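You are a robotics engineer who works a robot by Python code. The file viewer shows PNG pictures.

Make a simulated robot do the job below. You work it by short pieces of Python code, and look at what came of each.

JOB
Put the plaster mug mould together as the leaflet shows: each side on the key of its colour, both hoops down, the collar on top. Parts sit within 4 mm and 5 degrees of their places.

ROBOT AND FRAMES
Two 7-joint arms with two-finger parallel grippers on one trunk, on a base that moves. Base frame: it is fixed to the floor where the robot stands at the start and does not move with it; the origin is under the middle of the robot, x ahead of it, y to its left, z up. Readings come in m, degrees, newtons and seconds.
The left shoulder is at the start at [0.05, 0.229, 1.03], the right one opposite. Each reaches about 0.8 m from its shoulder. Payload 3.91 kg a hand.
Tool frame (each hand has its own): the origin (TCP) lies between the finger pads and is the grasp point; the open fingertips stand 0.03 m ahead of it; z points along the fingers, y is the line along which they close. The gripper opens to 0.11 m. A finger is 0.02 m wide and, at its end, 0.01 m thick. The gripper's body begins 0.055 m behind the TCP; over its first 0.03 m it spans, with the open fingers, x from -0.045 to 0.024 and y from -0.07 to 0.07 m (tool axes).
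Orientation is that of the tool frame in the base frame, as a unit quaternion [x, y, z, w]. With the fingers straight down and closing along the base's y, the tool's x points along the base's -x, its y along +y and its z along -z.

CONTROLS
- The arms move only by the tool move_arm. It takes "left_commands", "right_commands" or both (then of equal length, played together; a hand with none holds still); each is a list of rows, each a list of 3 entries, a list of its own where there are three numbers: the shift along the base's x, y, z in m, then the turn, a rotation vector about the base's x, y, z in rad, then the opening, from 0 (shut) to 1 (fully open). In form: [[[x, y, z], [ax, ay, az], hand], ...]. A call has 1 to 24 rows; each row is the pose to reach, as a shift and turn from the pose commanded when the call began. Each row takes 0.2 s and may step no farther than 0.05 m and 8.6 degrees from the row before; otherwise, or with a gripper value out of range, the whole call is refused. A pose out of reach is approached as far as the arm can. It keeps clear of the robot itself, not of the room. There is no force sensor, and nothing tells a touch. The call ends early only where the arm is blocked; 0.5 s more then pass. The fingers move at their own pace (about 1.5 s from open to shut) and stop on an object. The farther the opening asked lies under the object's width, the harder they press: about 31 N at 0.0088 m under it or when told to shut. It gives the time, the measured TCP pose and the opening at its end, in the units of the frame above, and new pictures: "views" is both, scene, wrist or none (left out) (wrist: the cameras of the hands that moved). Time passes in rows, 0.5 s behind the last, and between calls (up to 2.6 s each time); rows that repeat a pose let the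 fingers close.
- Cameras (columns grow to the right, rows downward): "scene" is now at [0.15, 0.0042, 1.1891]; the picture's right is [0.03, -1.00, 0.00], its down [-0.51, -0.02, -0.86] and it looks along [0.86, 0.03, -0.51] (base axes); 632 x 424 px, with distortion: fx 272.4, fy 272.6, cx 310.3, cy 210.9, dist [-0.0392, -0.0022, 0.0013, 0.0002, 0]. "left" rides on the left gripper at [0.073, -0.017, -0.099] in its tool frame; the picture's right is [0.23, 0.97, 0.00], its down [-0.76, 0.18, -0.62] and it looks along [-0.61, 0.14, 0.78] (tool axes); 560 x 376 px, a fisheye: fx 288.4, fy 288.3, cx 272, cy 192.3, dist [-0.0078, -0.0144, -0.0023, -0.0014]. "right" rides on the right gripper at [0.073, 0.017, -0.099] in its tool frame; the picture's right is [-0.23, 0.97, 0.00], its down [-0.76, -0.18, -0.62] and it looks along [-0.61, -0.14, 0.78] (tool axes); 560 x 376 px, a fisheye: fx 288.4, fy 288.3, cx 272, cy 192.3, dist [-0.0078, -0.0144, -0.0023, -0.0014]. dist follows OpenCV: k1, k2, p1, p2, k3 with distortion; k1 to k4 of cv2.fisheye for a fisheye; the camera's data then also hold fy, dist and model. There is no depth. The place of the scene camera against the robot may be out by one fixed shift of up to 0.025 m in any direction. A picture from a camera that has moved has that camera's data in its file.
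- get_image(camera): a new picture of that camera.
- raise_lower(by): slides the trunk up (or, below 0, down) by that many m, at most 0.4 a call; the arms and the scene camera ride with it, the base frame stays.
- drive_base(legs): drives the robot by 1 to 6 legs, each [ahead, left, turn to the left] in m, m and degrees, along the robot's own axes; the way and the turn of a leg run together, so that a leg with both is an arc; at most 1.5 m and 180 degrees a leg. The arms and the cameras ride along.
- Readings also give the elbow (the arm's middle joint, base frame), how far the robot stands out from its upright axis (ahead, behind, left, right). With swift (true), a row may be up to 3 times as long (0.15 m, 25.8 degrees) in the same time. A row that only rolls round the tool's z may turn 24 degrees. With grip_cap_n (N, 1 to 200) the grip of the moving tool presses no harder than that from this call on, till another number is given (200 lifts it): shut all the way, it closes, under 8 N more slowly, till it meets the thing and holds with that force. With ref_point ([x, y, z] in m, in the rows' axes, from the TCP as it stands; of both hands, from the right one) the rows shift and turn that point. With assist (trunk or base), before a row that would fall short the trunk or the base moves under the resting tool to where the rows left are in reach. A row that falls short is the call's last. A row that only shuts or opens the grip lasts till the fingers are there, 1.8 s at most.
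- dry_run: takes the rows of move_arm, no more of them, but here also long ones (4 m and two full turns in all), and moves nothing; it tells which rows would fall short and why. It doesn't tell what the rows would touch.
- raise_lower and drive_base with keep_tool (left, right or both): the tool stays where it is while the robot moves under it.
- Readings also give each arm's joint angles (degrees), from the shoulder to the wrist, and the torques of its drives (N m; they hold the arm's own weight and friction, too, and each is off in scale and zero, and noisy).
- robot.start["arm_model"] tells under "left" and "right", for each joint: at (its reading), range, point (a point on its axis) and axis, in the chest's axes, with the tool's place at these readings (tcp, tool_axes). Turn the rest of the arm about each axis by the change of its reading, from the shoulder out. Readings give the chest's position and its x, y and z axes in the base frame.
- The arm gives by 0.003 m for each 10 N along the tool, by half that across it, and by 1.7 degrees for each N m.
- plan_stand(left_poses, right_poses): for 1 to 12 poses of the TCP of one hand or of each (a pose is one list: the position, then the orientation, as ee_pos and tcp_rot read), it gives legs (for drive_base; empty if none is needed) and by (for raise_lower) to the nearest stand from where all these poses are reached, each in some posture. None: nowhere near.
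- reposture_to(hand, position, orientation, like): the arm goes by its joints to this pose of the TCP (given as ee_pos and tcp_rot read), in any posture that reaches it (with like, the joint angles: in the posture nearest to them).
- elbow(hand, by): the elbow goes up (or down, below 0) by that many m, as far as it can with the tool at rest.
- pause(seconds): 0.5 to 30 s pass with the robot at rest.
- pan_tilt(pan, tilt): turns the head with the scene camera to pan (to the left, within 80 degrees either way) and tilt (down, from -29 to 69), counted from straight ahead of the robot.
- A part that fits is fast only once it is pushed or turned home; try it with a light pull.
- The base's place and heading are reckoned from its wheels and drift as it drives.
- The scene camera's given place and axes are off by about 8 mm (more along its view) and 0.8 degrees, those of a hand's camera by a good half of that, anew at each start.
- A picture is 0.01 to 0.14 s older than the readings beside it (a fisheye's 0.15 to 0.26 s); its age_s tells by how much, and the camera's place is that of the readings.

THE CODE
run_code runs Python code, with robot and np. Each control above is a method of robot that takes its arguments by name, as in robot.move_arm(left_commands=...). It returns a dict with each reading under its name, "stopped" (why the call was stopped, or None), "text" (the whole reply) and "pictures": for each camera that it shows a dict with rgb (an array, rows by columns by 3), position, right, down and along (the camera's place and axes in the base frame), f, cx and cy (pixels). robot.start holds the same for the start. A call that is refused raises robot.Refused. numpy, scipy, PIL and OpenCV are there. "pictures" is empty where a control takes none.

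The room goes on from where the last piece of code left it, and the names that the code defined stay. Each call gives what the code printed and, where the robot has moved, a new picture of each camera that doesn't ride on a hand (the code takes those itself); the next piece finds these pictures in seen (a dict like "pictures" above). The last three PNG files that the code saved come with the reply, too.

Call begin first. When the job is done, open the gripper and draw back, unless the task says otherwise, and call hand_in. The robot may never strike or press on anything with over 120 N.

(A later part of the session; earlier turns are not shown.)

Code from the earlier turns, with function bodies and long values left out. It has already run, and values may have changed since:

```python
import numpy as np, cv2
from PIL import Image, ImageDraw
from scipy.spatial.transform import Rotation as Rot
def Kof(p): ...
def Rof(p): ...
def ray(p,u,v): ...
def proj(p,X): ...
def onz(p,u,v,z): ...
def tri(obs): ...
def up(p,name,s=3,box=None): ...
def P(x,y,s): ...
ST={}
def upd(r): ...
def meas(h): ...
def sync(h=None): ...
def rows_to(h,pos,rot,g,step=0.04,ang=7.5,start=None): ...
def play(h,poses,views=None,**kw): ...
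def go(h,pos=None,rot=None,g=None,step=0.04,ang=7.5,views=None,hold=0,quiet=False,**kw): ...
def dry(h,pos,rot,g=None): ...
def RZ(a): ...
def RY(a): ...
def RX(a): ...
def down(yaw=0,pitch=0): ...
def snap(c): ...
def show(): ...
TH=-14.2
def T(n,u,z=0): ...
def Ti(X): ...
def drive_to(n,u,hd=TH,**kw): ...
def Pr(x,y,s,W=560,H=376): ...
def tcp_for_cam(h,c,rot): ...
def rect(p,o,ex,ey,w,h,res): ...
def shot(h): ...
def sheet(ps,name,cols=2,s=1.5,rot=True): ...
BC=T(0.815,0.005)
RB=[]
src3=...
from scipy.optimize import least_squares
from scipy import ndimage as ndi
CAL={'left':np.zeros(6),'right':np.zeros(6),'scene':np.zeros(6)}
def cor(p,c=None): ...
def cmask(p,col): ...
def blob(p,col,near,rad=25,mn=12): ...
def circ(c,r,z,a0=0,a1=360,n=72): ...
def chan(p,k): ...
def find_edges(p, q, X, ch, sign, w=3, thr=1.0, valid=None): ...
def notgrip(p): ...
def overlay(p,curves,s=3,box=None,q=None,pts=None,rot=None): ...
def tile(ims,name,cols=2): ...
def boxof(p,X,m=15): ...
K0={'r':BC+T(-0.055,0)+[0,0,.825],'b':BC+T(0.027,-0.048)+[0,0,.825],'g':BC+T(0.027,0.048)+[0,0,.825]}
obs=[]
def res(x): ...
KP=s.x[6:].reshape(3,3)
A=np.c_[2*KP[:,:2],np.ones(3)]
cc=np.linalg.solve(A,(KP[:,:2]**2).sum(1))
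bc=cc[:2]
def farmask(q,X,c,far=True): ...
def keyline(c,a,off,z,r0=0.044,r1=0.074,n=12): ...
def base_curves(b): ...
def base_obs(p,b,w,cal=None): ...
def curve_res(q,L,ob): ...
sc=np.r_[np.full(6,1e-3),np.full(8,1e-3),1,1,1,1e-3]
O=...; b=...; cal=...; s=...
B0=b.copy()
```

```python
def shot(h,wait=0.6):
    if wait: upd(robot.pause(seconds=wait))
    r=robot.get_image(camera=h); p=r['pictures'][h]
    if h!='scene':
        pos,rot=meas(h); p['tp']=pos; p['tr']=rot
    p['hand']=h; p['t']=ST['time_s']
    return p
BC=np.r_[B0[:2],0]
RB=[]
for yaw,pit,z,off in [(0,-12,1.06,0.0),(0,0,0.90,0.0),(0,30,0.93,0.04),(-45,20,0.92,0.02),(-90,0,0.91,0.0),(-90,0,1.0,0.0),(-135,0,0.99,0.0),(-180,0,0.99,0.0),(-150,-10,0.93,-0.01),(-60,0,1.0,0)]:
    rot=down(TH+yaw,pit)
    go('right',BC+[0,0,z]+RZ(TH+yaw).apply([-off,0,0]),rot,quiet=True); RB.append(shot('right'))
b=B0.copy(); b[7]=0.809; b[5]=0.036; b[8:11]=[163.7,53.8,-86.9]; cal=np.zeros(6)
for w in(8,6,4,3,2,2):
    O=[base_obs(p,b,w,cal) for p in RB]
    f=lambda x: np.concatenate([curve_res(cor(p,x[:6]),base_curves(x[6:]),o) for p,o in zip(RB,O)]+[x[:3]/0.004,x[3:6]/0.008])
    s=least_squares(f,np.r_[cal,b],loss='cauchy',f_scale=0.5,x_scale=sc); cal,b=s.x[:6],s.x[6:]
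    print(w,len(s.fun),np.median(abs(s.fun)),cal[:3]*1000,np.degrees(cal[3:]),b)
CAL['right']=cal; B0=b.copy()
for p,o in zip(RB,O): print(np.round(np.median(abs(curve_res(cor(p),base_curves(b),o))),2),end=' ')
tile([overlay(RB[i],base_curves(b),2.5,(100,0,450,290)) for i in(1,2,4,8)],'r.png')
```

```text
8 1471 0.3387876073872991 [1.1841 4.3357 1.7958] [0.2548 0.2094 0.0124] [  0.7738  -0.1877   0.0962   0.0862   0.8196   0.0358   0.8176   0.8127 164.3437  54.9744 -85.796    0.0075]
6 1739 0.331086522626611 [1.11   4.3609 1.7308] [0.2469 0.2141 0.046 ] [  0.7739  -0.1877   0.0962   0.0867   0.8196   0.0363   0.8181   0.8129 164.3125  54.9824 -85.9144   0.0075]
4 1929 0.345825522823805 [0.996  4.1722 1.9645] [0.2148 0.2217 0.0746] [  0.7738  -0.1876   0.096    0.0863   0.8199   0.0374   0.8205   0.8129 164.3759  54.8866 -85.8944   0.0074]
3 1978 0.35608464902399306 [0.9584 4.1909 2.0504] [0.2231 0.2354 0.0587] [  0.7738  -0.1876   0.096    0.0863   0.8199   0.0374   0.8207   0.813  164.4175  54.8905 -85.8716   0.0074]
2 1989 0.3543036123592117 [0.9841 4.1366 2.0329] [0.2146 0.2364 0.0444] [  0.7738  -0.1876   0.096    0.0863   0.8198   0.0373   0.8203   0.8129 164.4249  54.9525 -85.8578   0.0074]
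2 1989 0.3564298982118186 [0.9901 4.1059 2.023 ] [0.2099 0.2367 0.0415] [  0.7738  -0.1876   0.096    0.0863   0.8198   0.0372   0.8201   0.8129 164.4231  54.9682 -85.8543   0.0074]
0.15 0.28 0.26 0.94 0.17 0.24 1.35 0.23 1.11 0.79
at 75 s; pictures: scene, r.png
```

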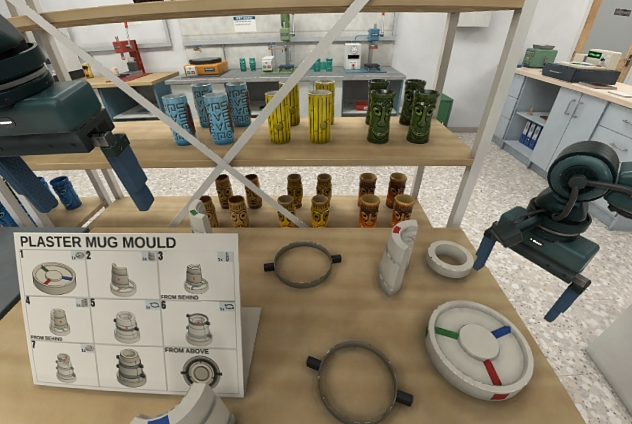

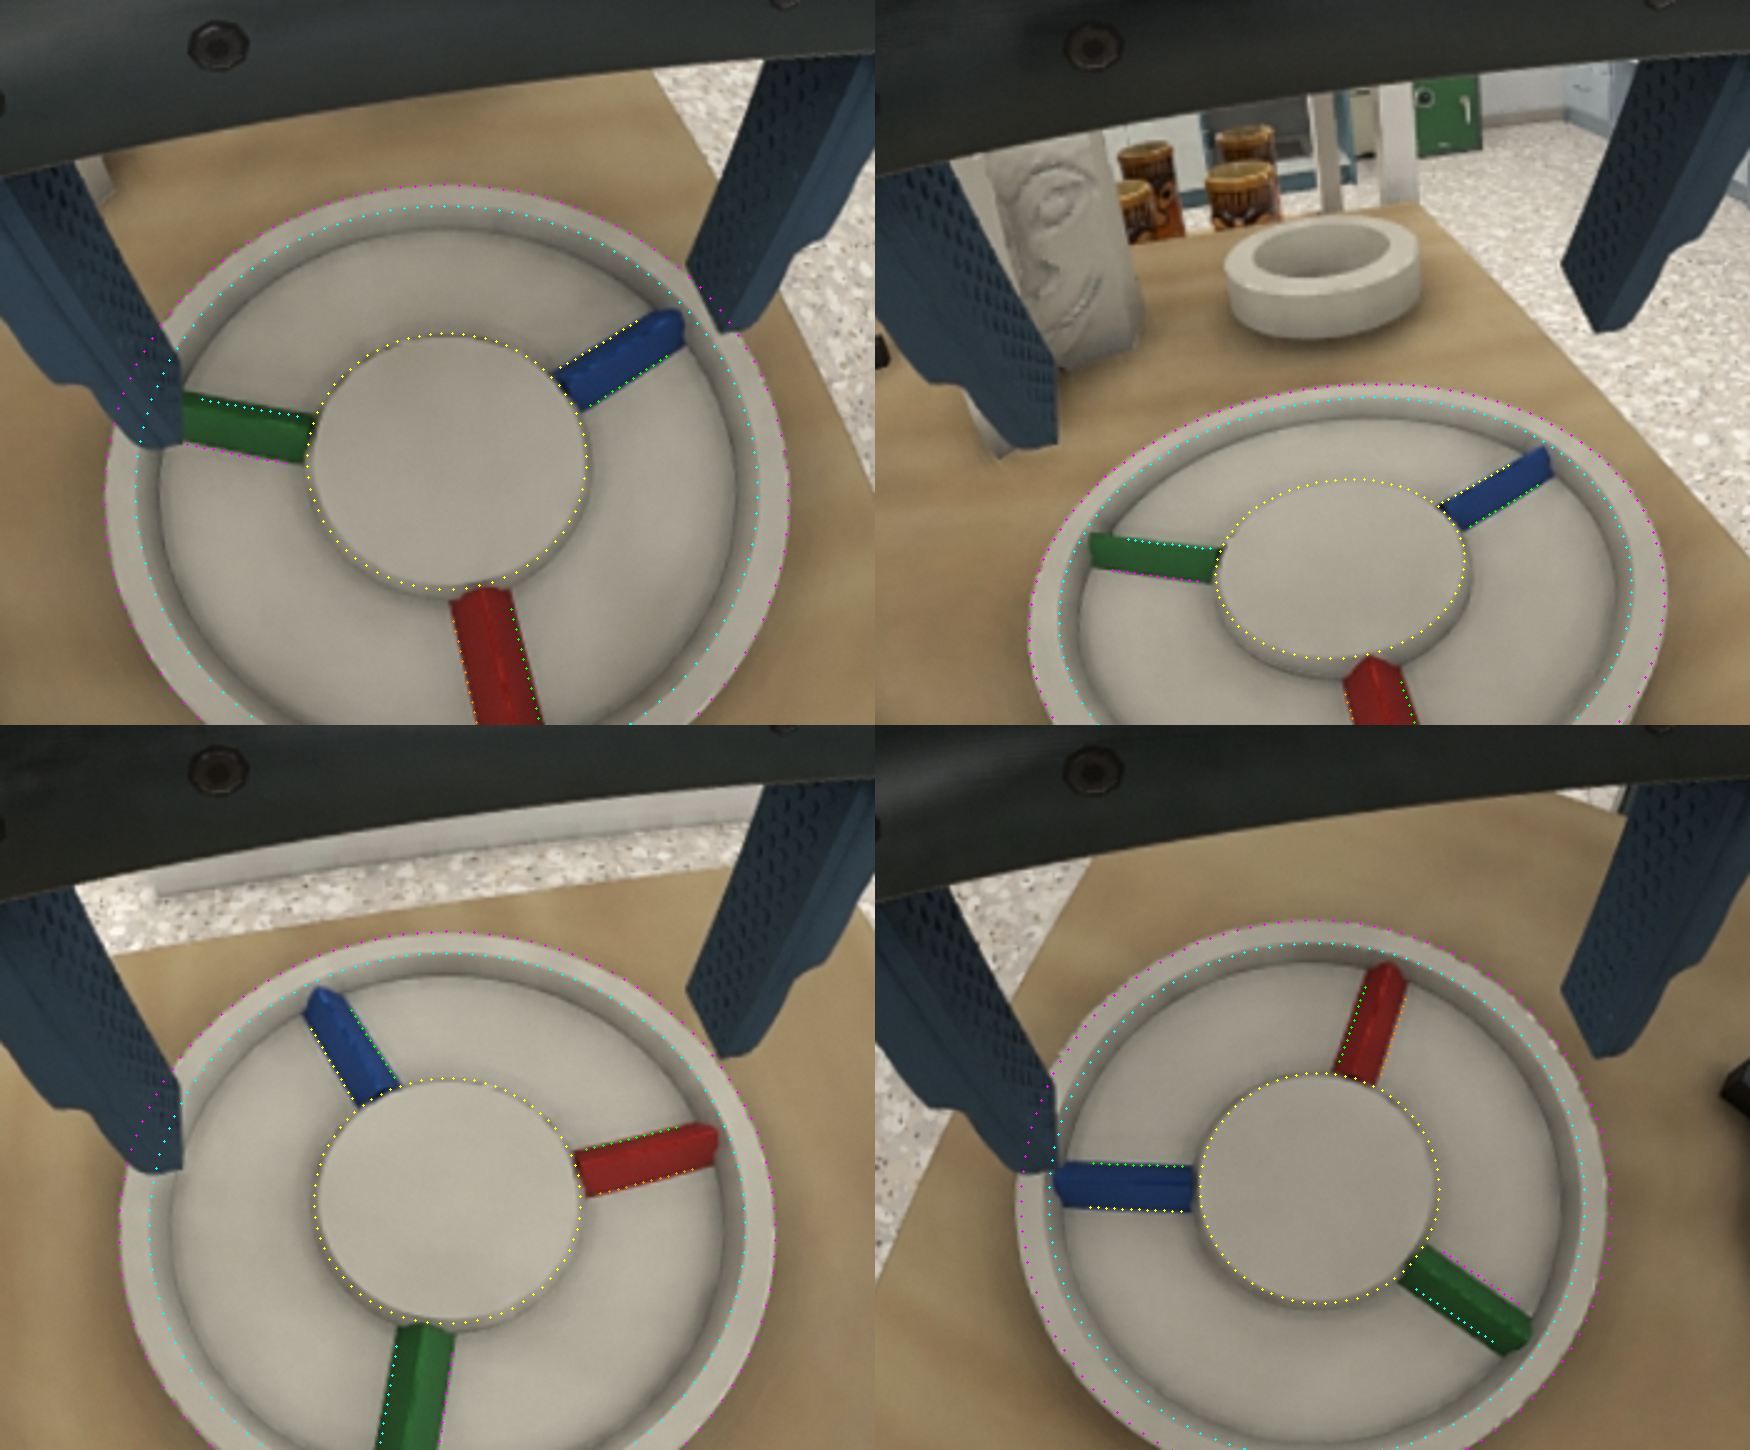

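```python
go('left',T(0.62,0.70,1.15),down(TH-50,10))
go('left',T(0.58,0.70,1.05),down(TH-100,15))
p=shot('left'); im=overlay(p,[np.array([T(n,0.33,z) for z in np.arange(.3,1.2,.01)]) for n in(0.38,0.43,0.48,0.53,0.58)]+[np.array([T(0.574,u,0.79) for u in np.arange(-.1,.8,.01)])],3); im.save('left.png'); show()
```

```text
left at [0.7702 0.5272 1.1501] err mm [-2.5713  0.6788  0.1   ] rot err [-0.45 -0.15 -0.12] w 0.1099 t 76.9
left at [0.7337 0.5361 1.0494] err mm [-0.2935 -0.2335 -0.6   ] rot err [ 0.08  0.23 -0.22] w 0.1099 t 78.6
time_s 79.2
left_ee_pos [0.7338, 0.5359, 1.0499]
left_tcp_rot [0.833, 0.538, -0.11, 0.069]
left_grip_width 0.1099
left_joint angles [108.7, 116.6, -93.0, 139.7, 110.0, -101.4, -72.7]
left_elbow [0.5168, 0.7429, 1.1546]
right_ee_pos [0.7734, -0.1878, 1.0002]
right_tcp_rot [0.604, 0.797, 0.0, 0.001]
right_grip_width 0.11
right_joint angles [94.2, 69.4, -95.3, 111.8, -89.3, 88.1, -77.5]
right_elbow [0.5023, -0.311, 1.1989]
robot x, y, heading [0.4535, 0.2249, -13.9]
stands out [0.479, 0.295, 0.574, 0.576]
chest position [0.4506, 0.2273, 1.1923]
trunk travel left (down, up) [-0.411, 0.092]
head pan, tilt [0.0, 35.0]
at 79 s; pictures: scene, left.png
```

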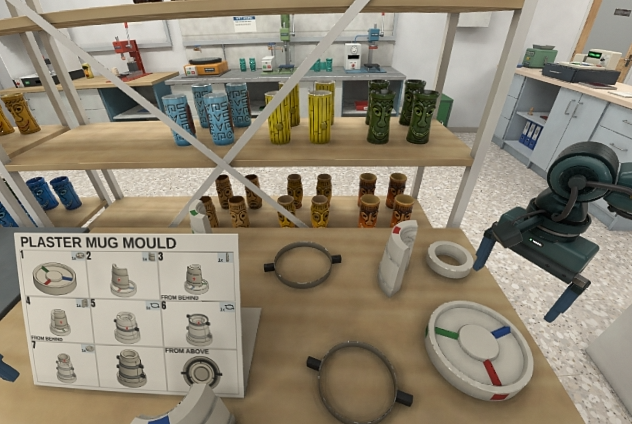

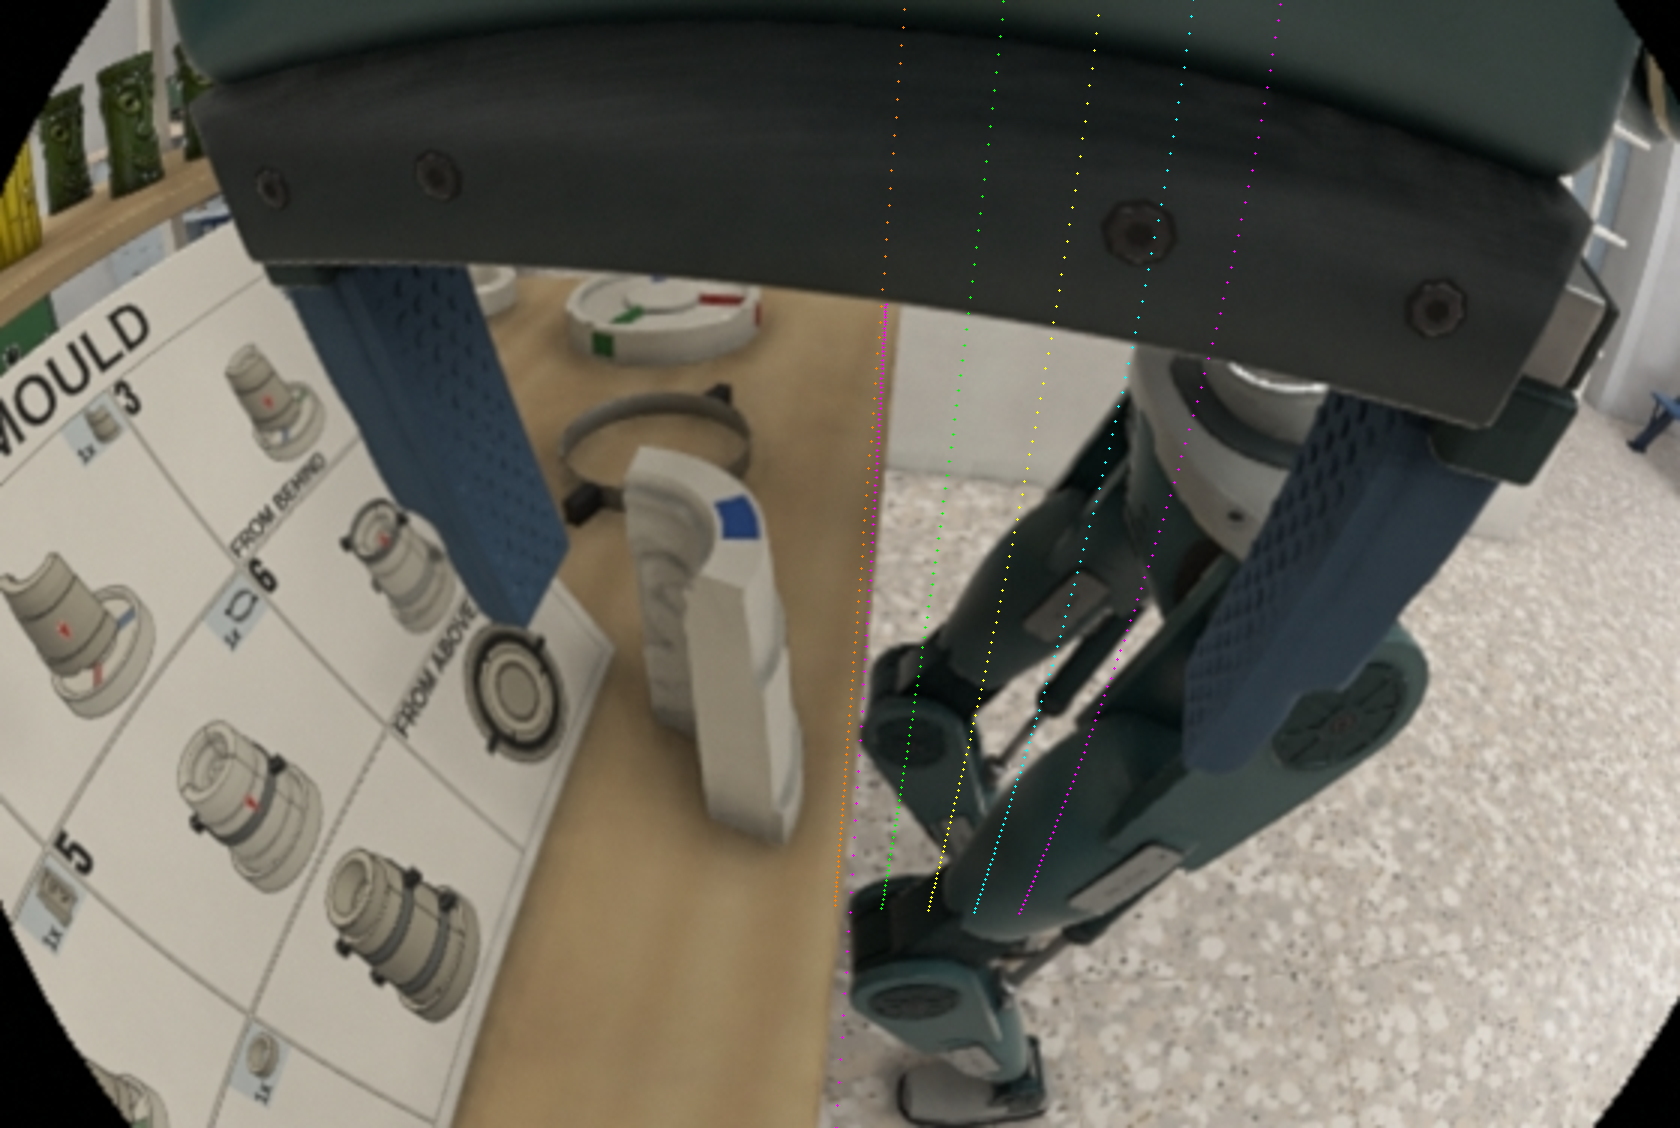

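```python
go('left',T(0.66,0.70,1.16),down(TH-50,10),quiet=True)
go('left',T(0.74,0.68,1.20),down(TH,10))
go('right',T(0.78,0.0,1.08),down(TH,0))
r=drive_to(0.445,0.27); show()
for n,u,z,yaw,pit in[(1.0,0.12,1.02,0,0),(0.96,0.10,1.0,0,15),(1.0,0.12,1.02,-90,0),(1.02,0.10,1.02,-180,0),(1.02,0.08,1.02,-270,0)]:
    dry('right',T(n,u,z),down(TH+yaw,pit))
```

```text
left at [0.8832 0.4783 1.1984] err mm [-0.9986  0.6046 -1.6   ] rot err [-0.15  0.08  0.23] w 0.1099 t 83.2
right at [ 0.7547 -0.1926  1.0821] err mm [-1.4674 -1.2602  2.1   ] rot err [ 0.21 -0.14  0.31] w 0.11 t 85.3
drove [[0.0602149726420153, -0.05959125896855066, 0]] stopped in leg 1: the robot was blocked (the scanner: something stands in the base's way); the commanded pose is now the measured one now n,u [0.4006 0.3132] -14.1
time_s 88.5
left_ee_pos [0.8954, 0.4556, 1.1995]
left_tcp_rot [0.122, 0.989, -0.011, 0.087]
left_grip_width 0.1099
left_joint angles [111.2, 75.9, -74.6, 116.4, 105.0, -112.0, 43.7]
left_elbow [0.7221, 0.6826, 1.2342]
right_ee_pos [0.7666, -0.215, 1.0807]
right_tcp_rot [0.122, 0.993, 0.001, 0.0]
right_grip_width 0.11
right_joint angles [99.5, 71.7, -86.6, 113.1, -82.2, 100.1, -137.8]
right_elbow [0.5009, -0.3355, 1.2125]
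robot x, y, heading [0.4652, 0.2054, -14.1]
stands out [0.444, 0.295, 0.59, 0.58]
chest position [0.4644, 0.2058, 1.1948]
trunk travel left (down, up) [-0.415, 0.088]
head pan, tilt [0.0, 35.0]
every row is in reach
every row is in reach
every row is in reach
right hand would fall short: row 1 (row 1: joint 7 at its end (1 is at the shoulder); short by 0.21 m and 145.0 degrees; another posture of the arm reaches the last pose; with assist the robot looks for a place from which the rows are in reach)
right hand would fall short: row 1 (row 1: joint 7 at its end (1 is at the shoulder); short by 0.16 m and 57.0 degrees; another posture of the arm reaches the last pose; with assist the robot looks for a place from which the rows are in reach)
at 88 s; pictures: scene
```

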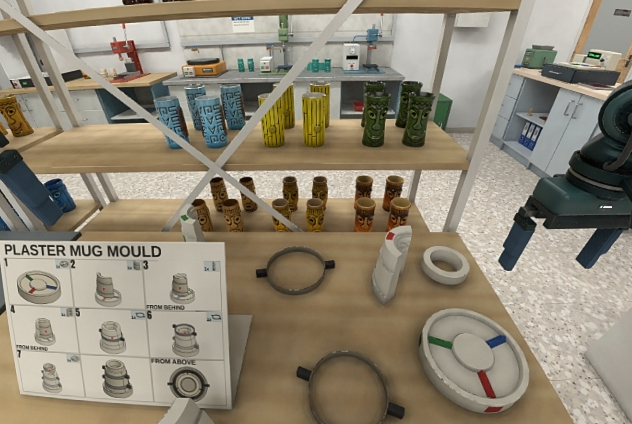

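```python
def fit_base(ps,b0,ws=(8,5,3,2),free=(0,1),verbose=True):
    # only x,y, yaw (and z if asked)
    x=np.zeros(4)
    def mk(x):
        b=b0.copy(); b[:2]+=x[:2]; b[8:11]+=x[2]; b[[4,6,7]]+=x[3]; return b
    for w in ws:
        O=[base_obs(p,mk(x),w) for p in ps]
        f=lambda x: np.concatenate([curve_res(cor(p),base_curves(mk(x)),o) for p,o in zip(ps,O)]+[[x[3]/0.0003,x[2]/1.0]])
        s=least_squares(f,x,loss='cauchy',f_scale=0.7,x_scale=[1e-3,1e-3,1,1e-3]); x=s.x
    if verbose: print('base shift mm',x[[0,1,3]]*1000,'yaw',round(x[2],2),'n',len(s.fun),'med',np.median(abs(s.fun)).round(2))
    return mk(x)
go('right',BC+[0,0,1.0],down(TH,0),quiet=True); p=shot('right'); B1=fit_base([p],B0)
RR=[]
for n,u,z,yaw,pit in[(0.93,0.10,1.0,0,20),(1.0,0.10,1.0,0,0),(1.0,0.11,1.01,-60,0),(1.01,0.13,1.0,-100,0),(1.01,0.12,1.01,-150,0)]:
    go('right',T(n,u,z),down(TH+yaw,pit)); RR.append(shot('right'))
show()
sheet([p]+RR,'r.png')
```

```text
base shift mm [-1.3546  0.3599  0.4417] yaw 0.19 n 194 med 0.13
right at [ 0.9268 -0.1306  0.9999] err mm [ 0.6851  0.5913 -0.1   ] rot err [-0.05  0.17  0.08] w 0.11 t 91.5
right at [ 0.9951 -0.1496  0.9998] err mm [ 1.1239 -1.2371 -0.2   ] rot err [0.24 0.09 0.31] w 0.11 t 93.1
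right at [ 0.9976 -0.1377  1.0105] err mm [1.1708 0.9684 0.5   ] rot err [-0.16 -0.02  0.05] w 0.11 t 95.7
right at [ 1.0126 -0.1204  1.0002] err mm [1.5702 1.3326 0.2   ] rot err [-0.1  -0.06 -0.14] w 0.11 t 98.3
right at [ 1.0096 -0.131   1.01  ] err mm [1.0233 0.427  0.    ] rot err [ 0.    0.   -0.29] w 0.11 t 100.8
time_s 101.4
left_ee_pos [0.8954, 0.4556, 1.1995]
left_tcp_rot [0.122, 0.989, -0.011, 0.087]
left_grip_width 0.1099
left_joint angles [111.2, 75.9, -74.6, 116.4, 105.0, -112.0, 43.7]
left_elbow [0.7221, 0.6826, 1.2342]
right_ee_pos [1.0095, -0.1315, 1.0101]
right_tcp_rot [0.991, 0.136, 0.0, 0.0]
right_grip_width 0.11
right_joint angles [88.8, 22.8, -86.1, 53.8, -92.9, 92.1, 1.3]
right_elbow [0.7174, -0.2005, 1.1922]
robot x, y, heading [0.4652, 0.2054, -14.1]
stands out [0.708, 0.295, 0.59, 0.394]
chest position [0.4644, 0.2058, 1.1948]
trunk travel left (down, up) [-0.415, 0.088]
head pan, tilt [0.0, 35.0]
at 101 s; pictures: scene, r.png
```

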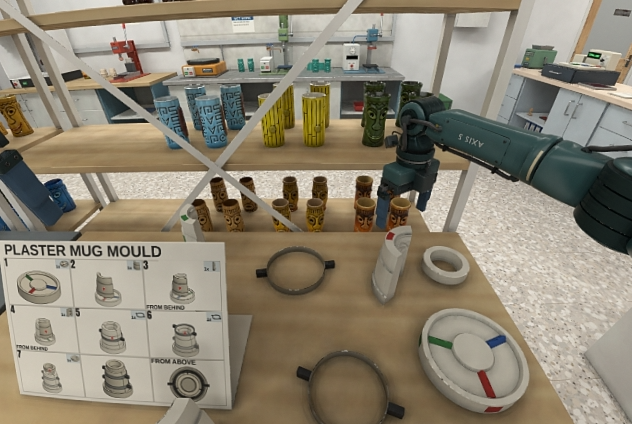

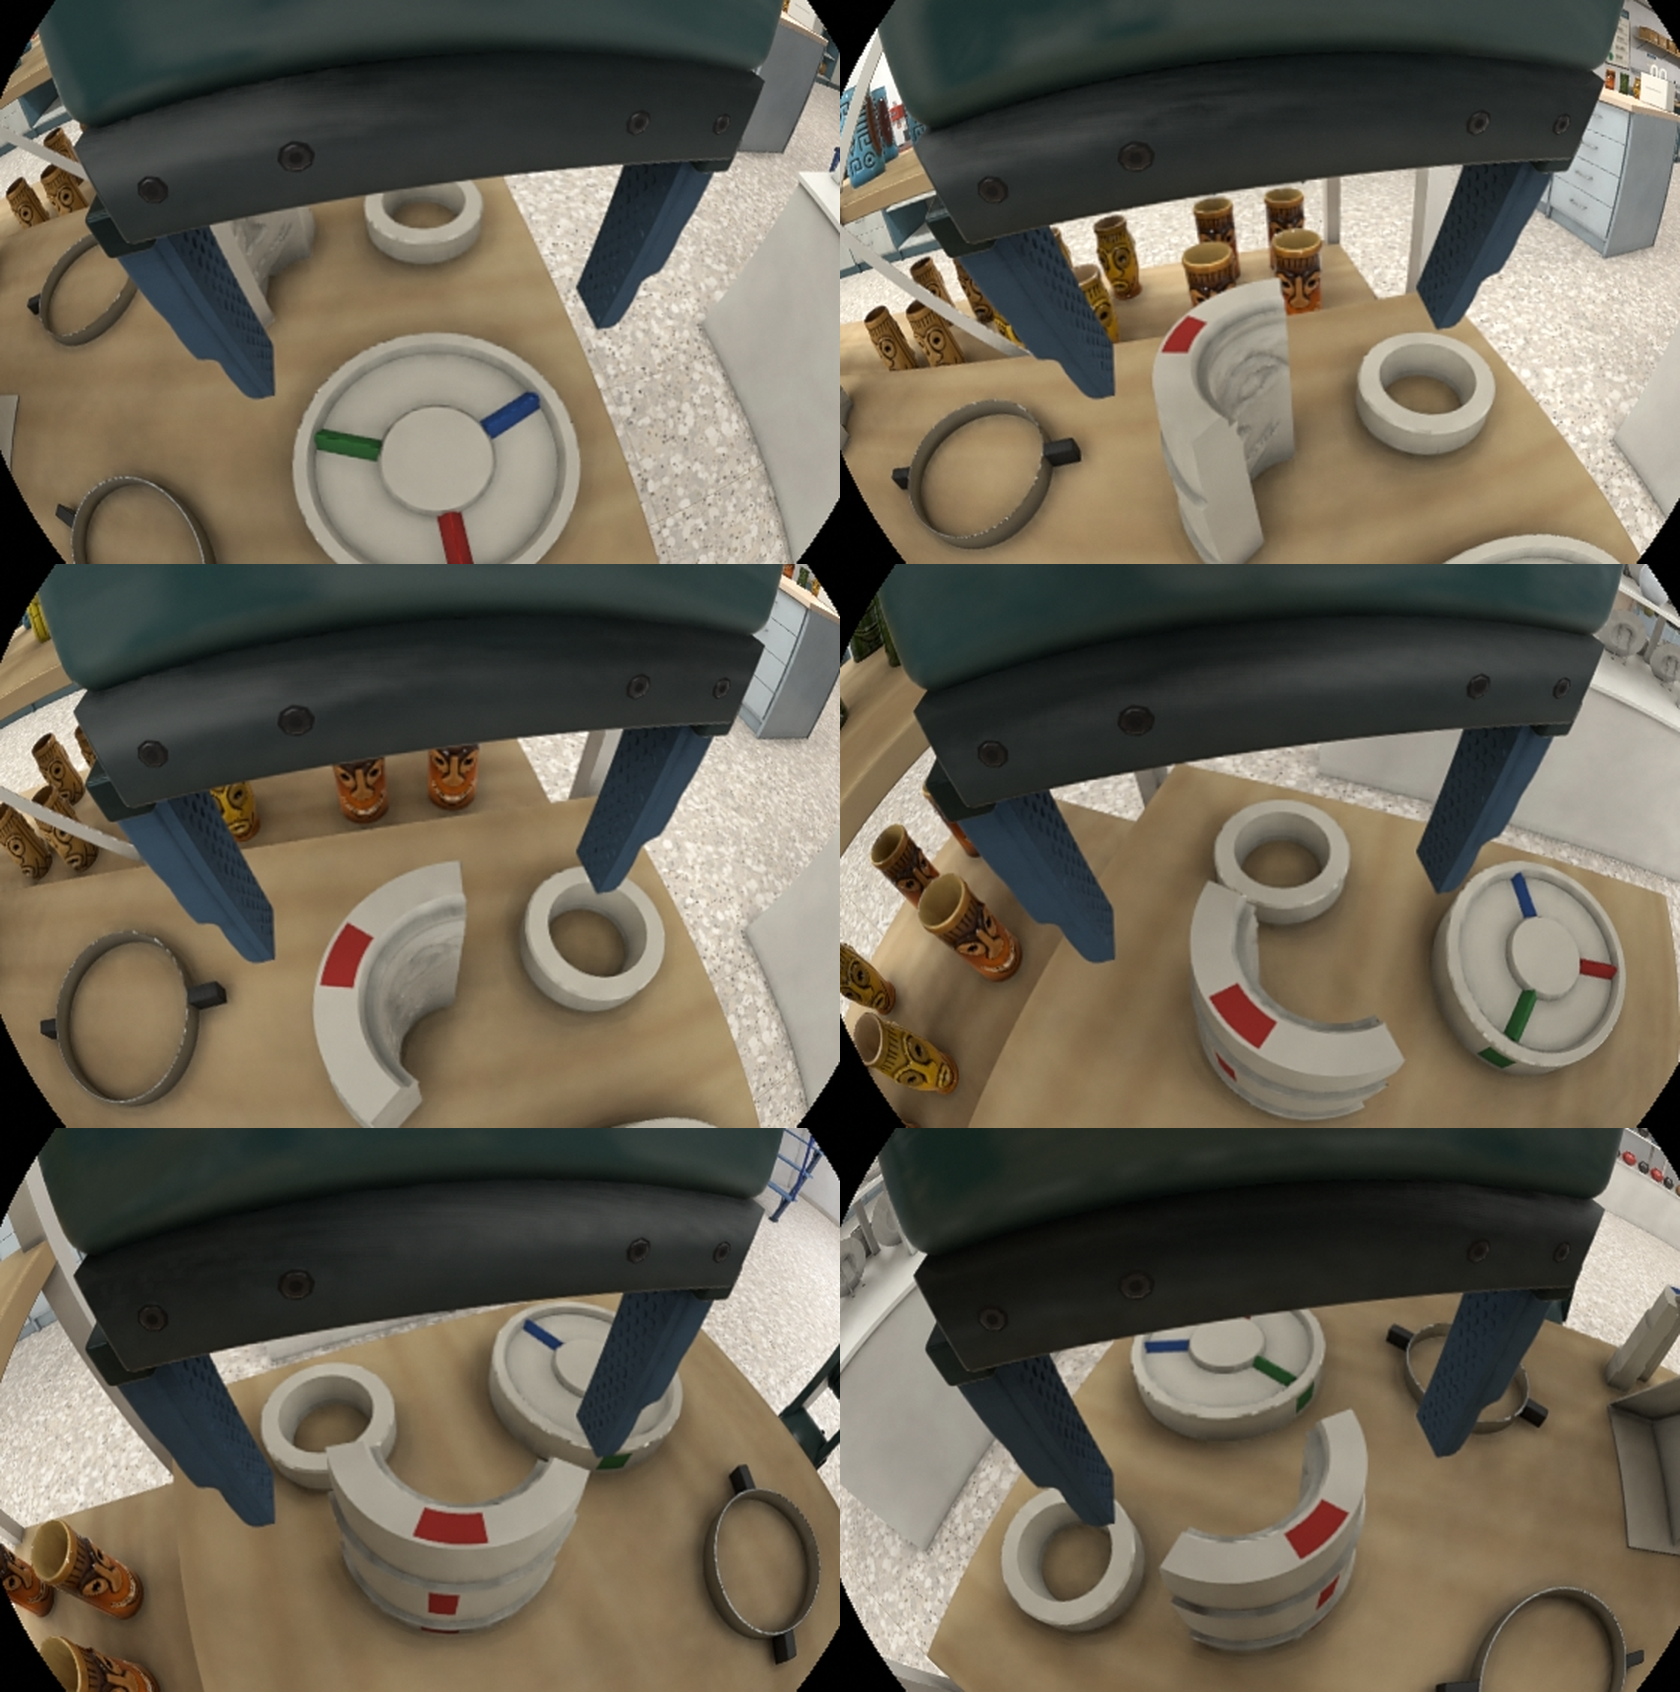

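```python
def crop(p,box,s=4,grid=True,rot=False):
    im=Image.fromarray(p['rgb']).crop(box); im=im.resize((im.width*s,im.height*s),Image.BICUBIC); d=ImageDraw.Draw(im)
    if grid:
        for x in range((box[0]+19)//20*20,box[2],20): X=(x+.5-box[0])*s; d.line([X,0,X,8],fill='yellow'); d.text((X+2,8),str(x),fill='yellow')
        for y in range((box[1]+19)//20*20,box[3],20): Y=(y+.5-box[1])*s; d.line([0,Y,8,Y],fill='yellow'); d.text((10,Y-5),str(y),fill='yellow')
    return im
bx=(160,0,360,200)
tile([crop(RR[i],bx) for i in(0,2,3,4)],'r.png')
```

```text
at 101 s; pictures: r.png
```

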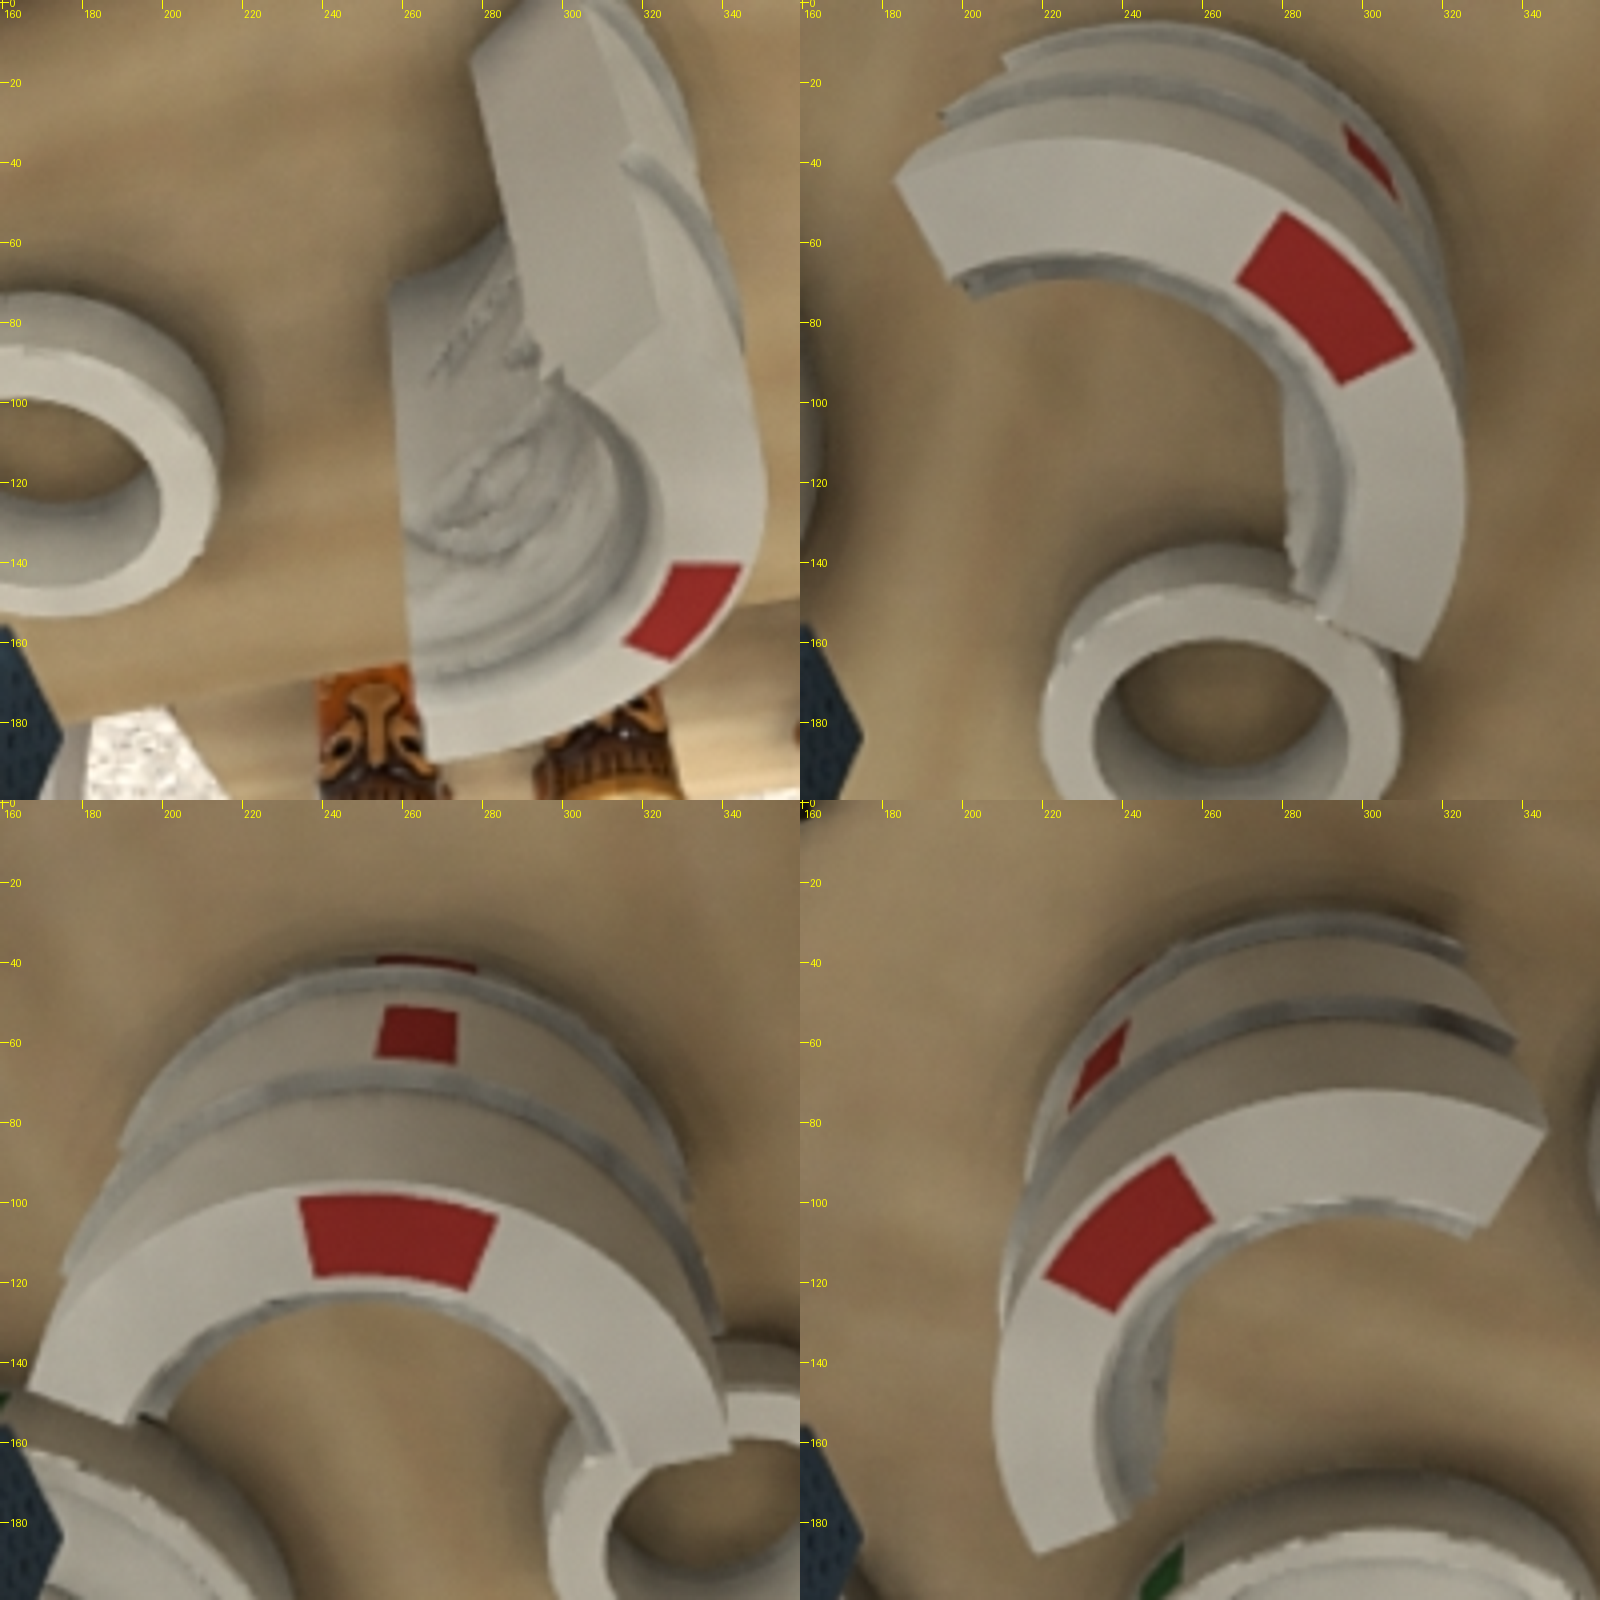

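```python
def tpx(ps,X,Y,bx=bx,s=4,cols=2):
    w=(bx[2]-bx[0])*s; h=(bx[3]-bx[1])*s; i=int(Y//h)*cols+int(X//w)
    return (cor(ps[i]),bx[0]+(X%w+.5)/s-.5,bx[1]+(Y%h+.5)/s-.5)
V=[RR[i] for i in(0,2,3,4)]
F=dict(oA=[(663,321),(894,180),(27,1390),(1036,1556)],oB=[(428,763),(1420,660),(731,1450),(1548,1133)],iA=[(588,388),(948,281),(125,1425),(1118,1524)],iB=[(423,712),(1338,625),(635,1469),(1488,1226)],
moA=[(743,563),(1284,211),(298,1197),(1043,1277)],moB=[(672,661),(1416,349),(498,1216),(1172,1154)],miA=[(672,563),(1236,281),(314,1277),(1115,1314)],miB=[(622,645),(1340,386),(468,1292),(1216,1221)],
luA=[(625,150),(937,115),(62,1270)],luB=[(724,1335),(1516,1043)],llA=[(1001,57),(118,1140)],llB=[(693,1200),(1466,945)],m1=[(1343,122),(386,1006),(1131,1017)],m2=[(1398,203),(457,1064)])
Q={}
for k,v in F.items():
    X,e=tri([tpx(V,*a) for a in v]); Q[k]=X; print(k,X,e*1000)
def cfit(Pn):
    A=np.c_[2*Pn[:,:2],np.ones(len(Pn))]; c=np.linalg.lstsq(A,(Pn[:,:2]**2).sum(1),rcond=None)[0]; return c[:2],np.sqrt(c[2]+c[0]**2+c[1]**2)
f=lambda x: np.r_[[np.linalg.norm(Q[k][:2]-x[:2])-x[2] for k in('oA','oB')],[np.linalg.norm(Q[k][:2]-x[:2])-x[2]+0.0015 for k in('moA','moB')],[np.linalg.norm(Q[k][:2]-x[:2])-x[3] for k in('iA','iB')],[np.linalg.norm(Q[k][:2]-x[:2])-x[3]-0.0015 for k in('miA','miB')]]
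s=least_squares(f,[1.0,-0.16,.06,.045]); rc=s.x[:2]; print(s.x,s.fun)
for k,X in Q.items(): print(k,'r %.4f a %.1f z %.4f'%(np.linalg.norm(X[:2]-rc),np.degrees(np.arctan2(*(X[:2]-rc)[::-1])),X[2]))
for z in(0.785,0.79):
  for a in[(471,63),(390,281)]:
    X=onz(*tpx(V,*a),z); print('r %.4f a %.1f z %.4f'%(np.linalg.norm(X[:2]-rc),np.degrees(np.arctan2(*(X[:2]-rc)[::-1])),X[2]))
```

```text
oA [ 0.943  -0.0946  0.9332] [1.2566 0.819  0.7098 1.2773]
oB [ 1.0319 -0.1792  0.9327] [0.8158 1.422  0.4418 0.9738]
iA [ 0.9509 -0.1108  0.9324] [0.6219 1.5963 0.2812 1.251 ]
iB [ 1.0155 -0.1721  0.9324] [1.4076 2.3099 0.3962 1.7287]
moA [ 1.0022 -0.099   0.9332] [0.8195 1.3696 0.6223 1.111 ]
moB [ 1.0242 -0.12    0.9332] [0.77   1.3104 0.4061 1.0343]
miA [ 0.9955 -0.1109  0.9332] [0.8646 1.264  0.7078 0.983 ]
miB [ 1.0129 -0.1272  0.9337] [0.6073 1.0422 0.3414 0.9447]
luA [ 0.9389 -0.0896  0.8871] [1.4031 0.1312 1.5295]
luB [ 1.0385 -0.1802  0.8946] [0.0284 0.0284]
llA [ 0.9359 -0.0813  0.8099] [1.2166 1.2166]
llB [ 1.047  -0.1834  0.8185] [1.0954 1.0954]
m1 [ 1.0188 -0.0988  0.8102] [2.6975 6.2376 4.2097]
m2 [ 1.0269 -0.1061  0.8833] [0.155 0.155]
[ 0.9707 -0.1545  0.0656  0.0484] [ 0.0004  0.0003 -0.0003 -0.0004 -0.0004 -0.0003  0.0003  0.0004]
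oA r 0.0660 a 114.8 z 0.9332
oB r 0.0660 a -21.9 z 0.9327
iA r 0.0480 a 114.4 z 0.9324
iB r 0.0481 a -21.4 z 0.9324
moA r 0.0639 a 60.4 z 0.9332
moB r 0.0637 a 32.8 z 0.9332
miA r 0.0502 a 60.4 z 0.9332
miB r 0.0503 a 32.9 z 0.9337
luA r 0.0723 a 116.1 z 0.8871
luB r 0.0726 a -20.7 z 0.8946
llA r 0.0811 a 115.4 z 0.8099
llB r 0.0816 a -20.7 z 0.8185
m1 r 0.0737 a 49.2 z 0.8102
m2 r 0.0742 a 40.7 z 0.8833
r 0.0407 a 113.9 z 0.7850
r 0.0381 a -21.0 z 0.7850
r 0.0420 a 116.2 z 0.7900
r 0.0348 a -20.6 z 0.7900
at 101 s; pictures: none, as the robot has not moved
```

```python
RED=dict(c=rc.copy(),z=0.933,a=46.5,a0=-68.2,a1=68.2)
go('right',T(0.90,0.12,1.04),down(TH-60,0),quiet=True)
go('right',T(0.85,0.14,1.02),down(TH,30),quiet=True)
rot=down(10,55)
cam=np.r_[Q['oA'][:2],0]+RZ(12).apply([-0.21,-0.01,0.915]); tp=tcp_for_cam('right',cam,rot); print(Ti(cam),Ti(tp),Ti(tp+rot.apply([0,0,.03])))
dry('right',tp,rot)
```

```text
[0.7534 0.0379 0.915 ] [0.8725 0.0728 0.918 ] [0.8949 0.0829 0.9008]
every row is in reach
at 106 s; pictures: scene
```

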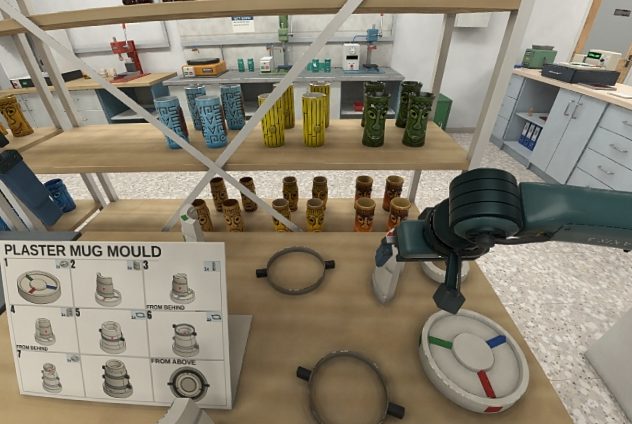

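```python
rot=down(10,45); tp=tcp_for_cam('right',cam+[0,0,0.005],rot); print(Ti(tp))
go('right',tp+[-0.02,0,0.06],rot,quiet=True); go('right',tp,rot)
p=shot('right'); RR.append(p)
def radial_rect(p,c,a,r0,r1,z0,z1,res=0.00015):
    d=np.array([np.cos(np.radians(a)),np.sin(np.radians(a)),0])
    im=Image.fromarray(rect(cor(p),np.r_[c[:2],z1]+d*r0,d,[0,0,-1],r1-r0,z1-z0,res)); dd=ImageDraw.Draw(im)
    for r in np.arange(np.ceil(r0*100)/100,r1,0.01): x=(r-r0)/res; dd.line([x,0,x,10],fill='yellow'); dd.text((x,10),'%d'%round(r*1000),fill='yellow'); dd.line([x,im.height-10,x,im.height],fill='yellow')
    for z in np.arange(np.ceil(z0*100)/100,z1,0.01): y=(z1-z)/res; dd.line([0,y,10,y],fill='yellow'); dd.text((10,y),'%d'%round(z*1000),fill='yellow')
    return im
a=radial_rect(p,rc,114.6,0.02,0.10,0.77,0.95); a=Image.fromarray(np.clip((np.array(a).astype(float)-60)*2,0,255).astype(np.uint8))
tile([a,radial_rect(RR[0],rc,114.6,0.02,0.10,0.77,0.95)],'e.png'); up(p,'r.png',3).rotate(180).save('r.png')
```

```text
[0.8713 0.0723 0.9016]
right at [ 0.8637 -0.1425  0.9012] err mm [ 1.3221  1.1861 -0.4152] rot err [-0.02  0.01 -0.07] w 0.11 t 108.4
at 109 s; pictures: scene, e.png, r.png
```

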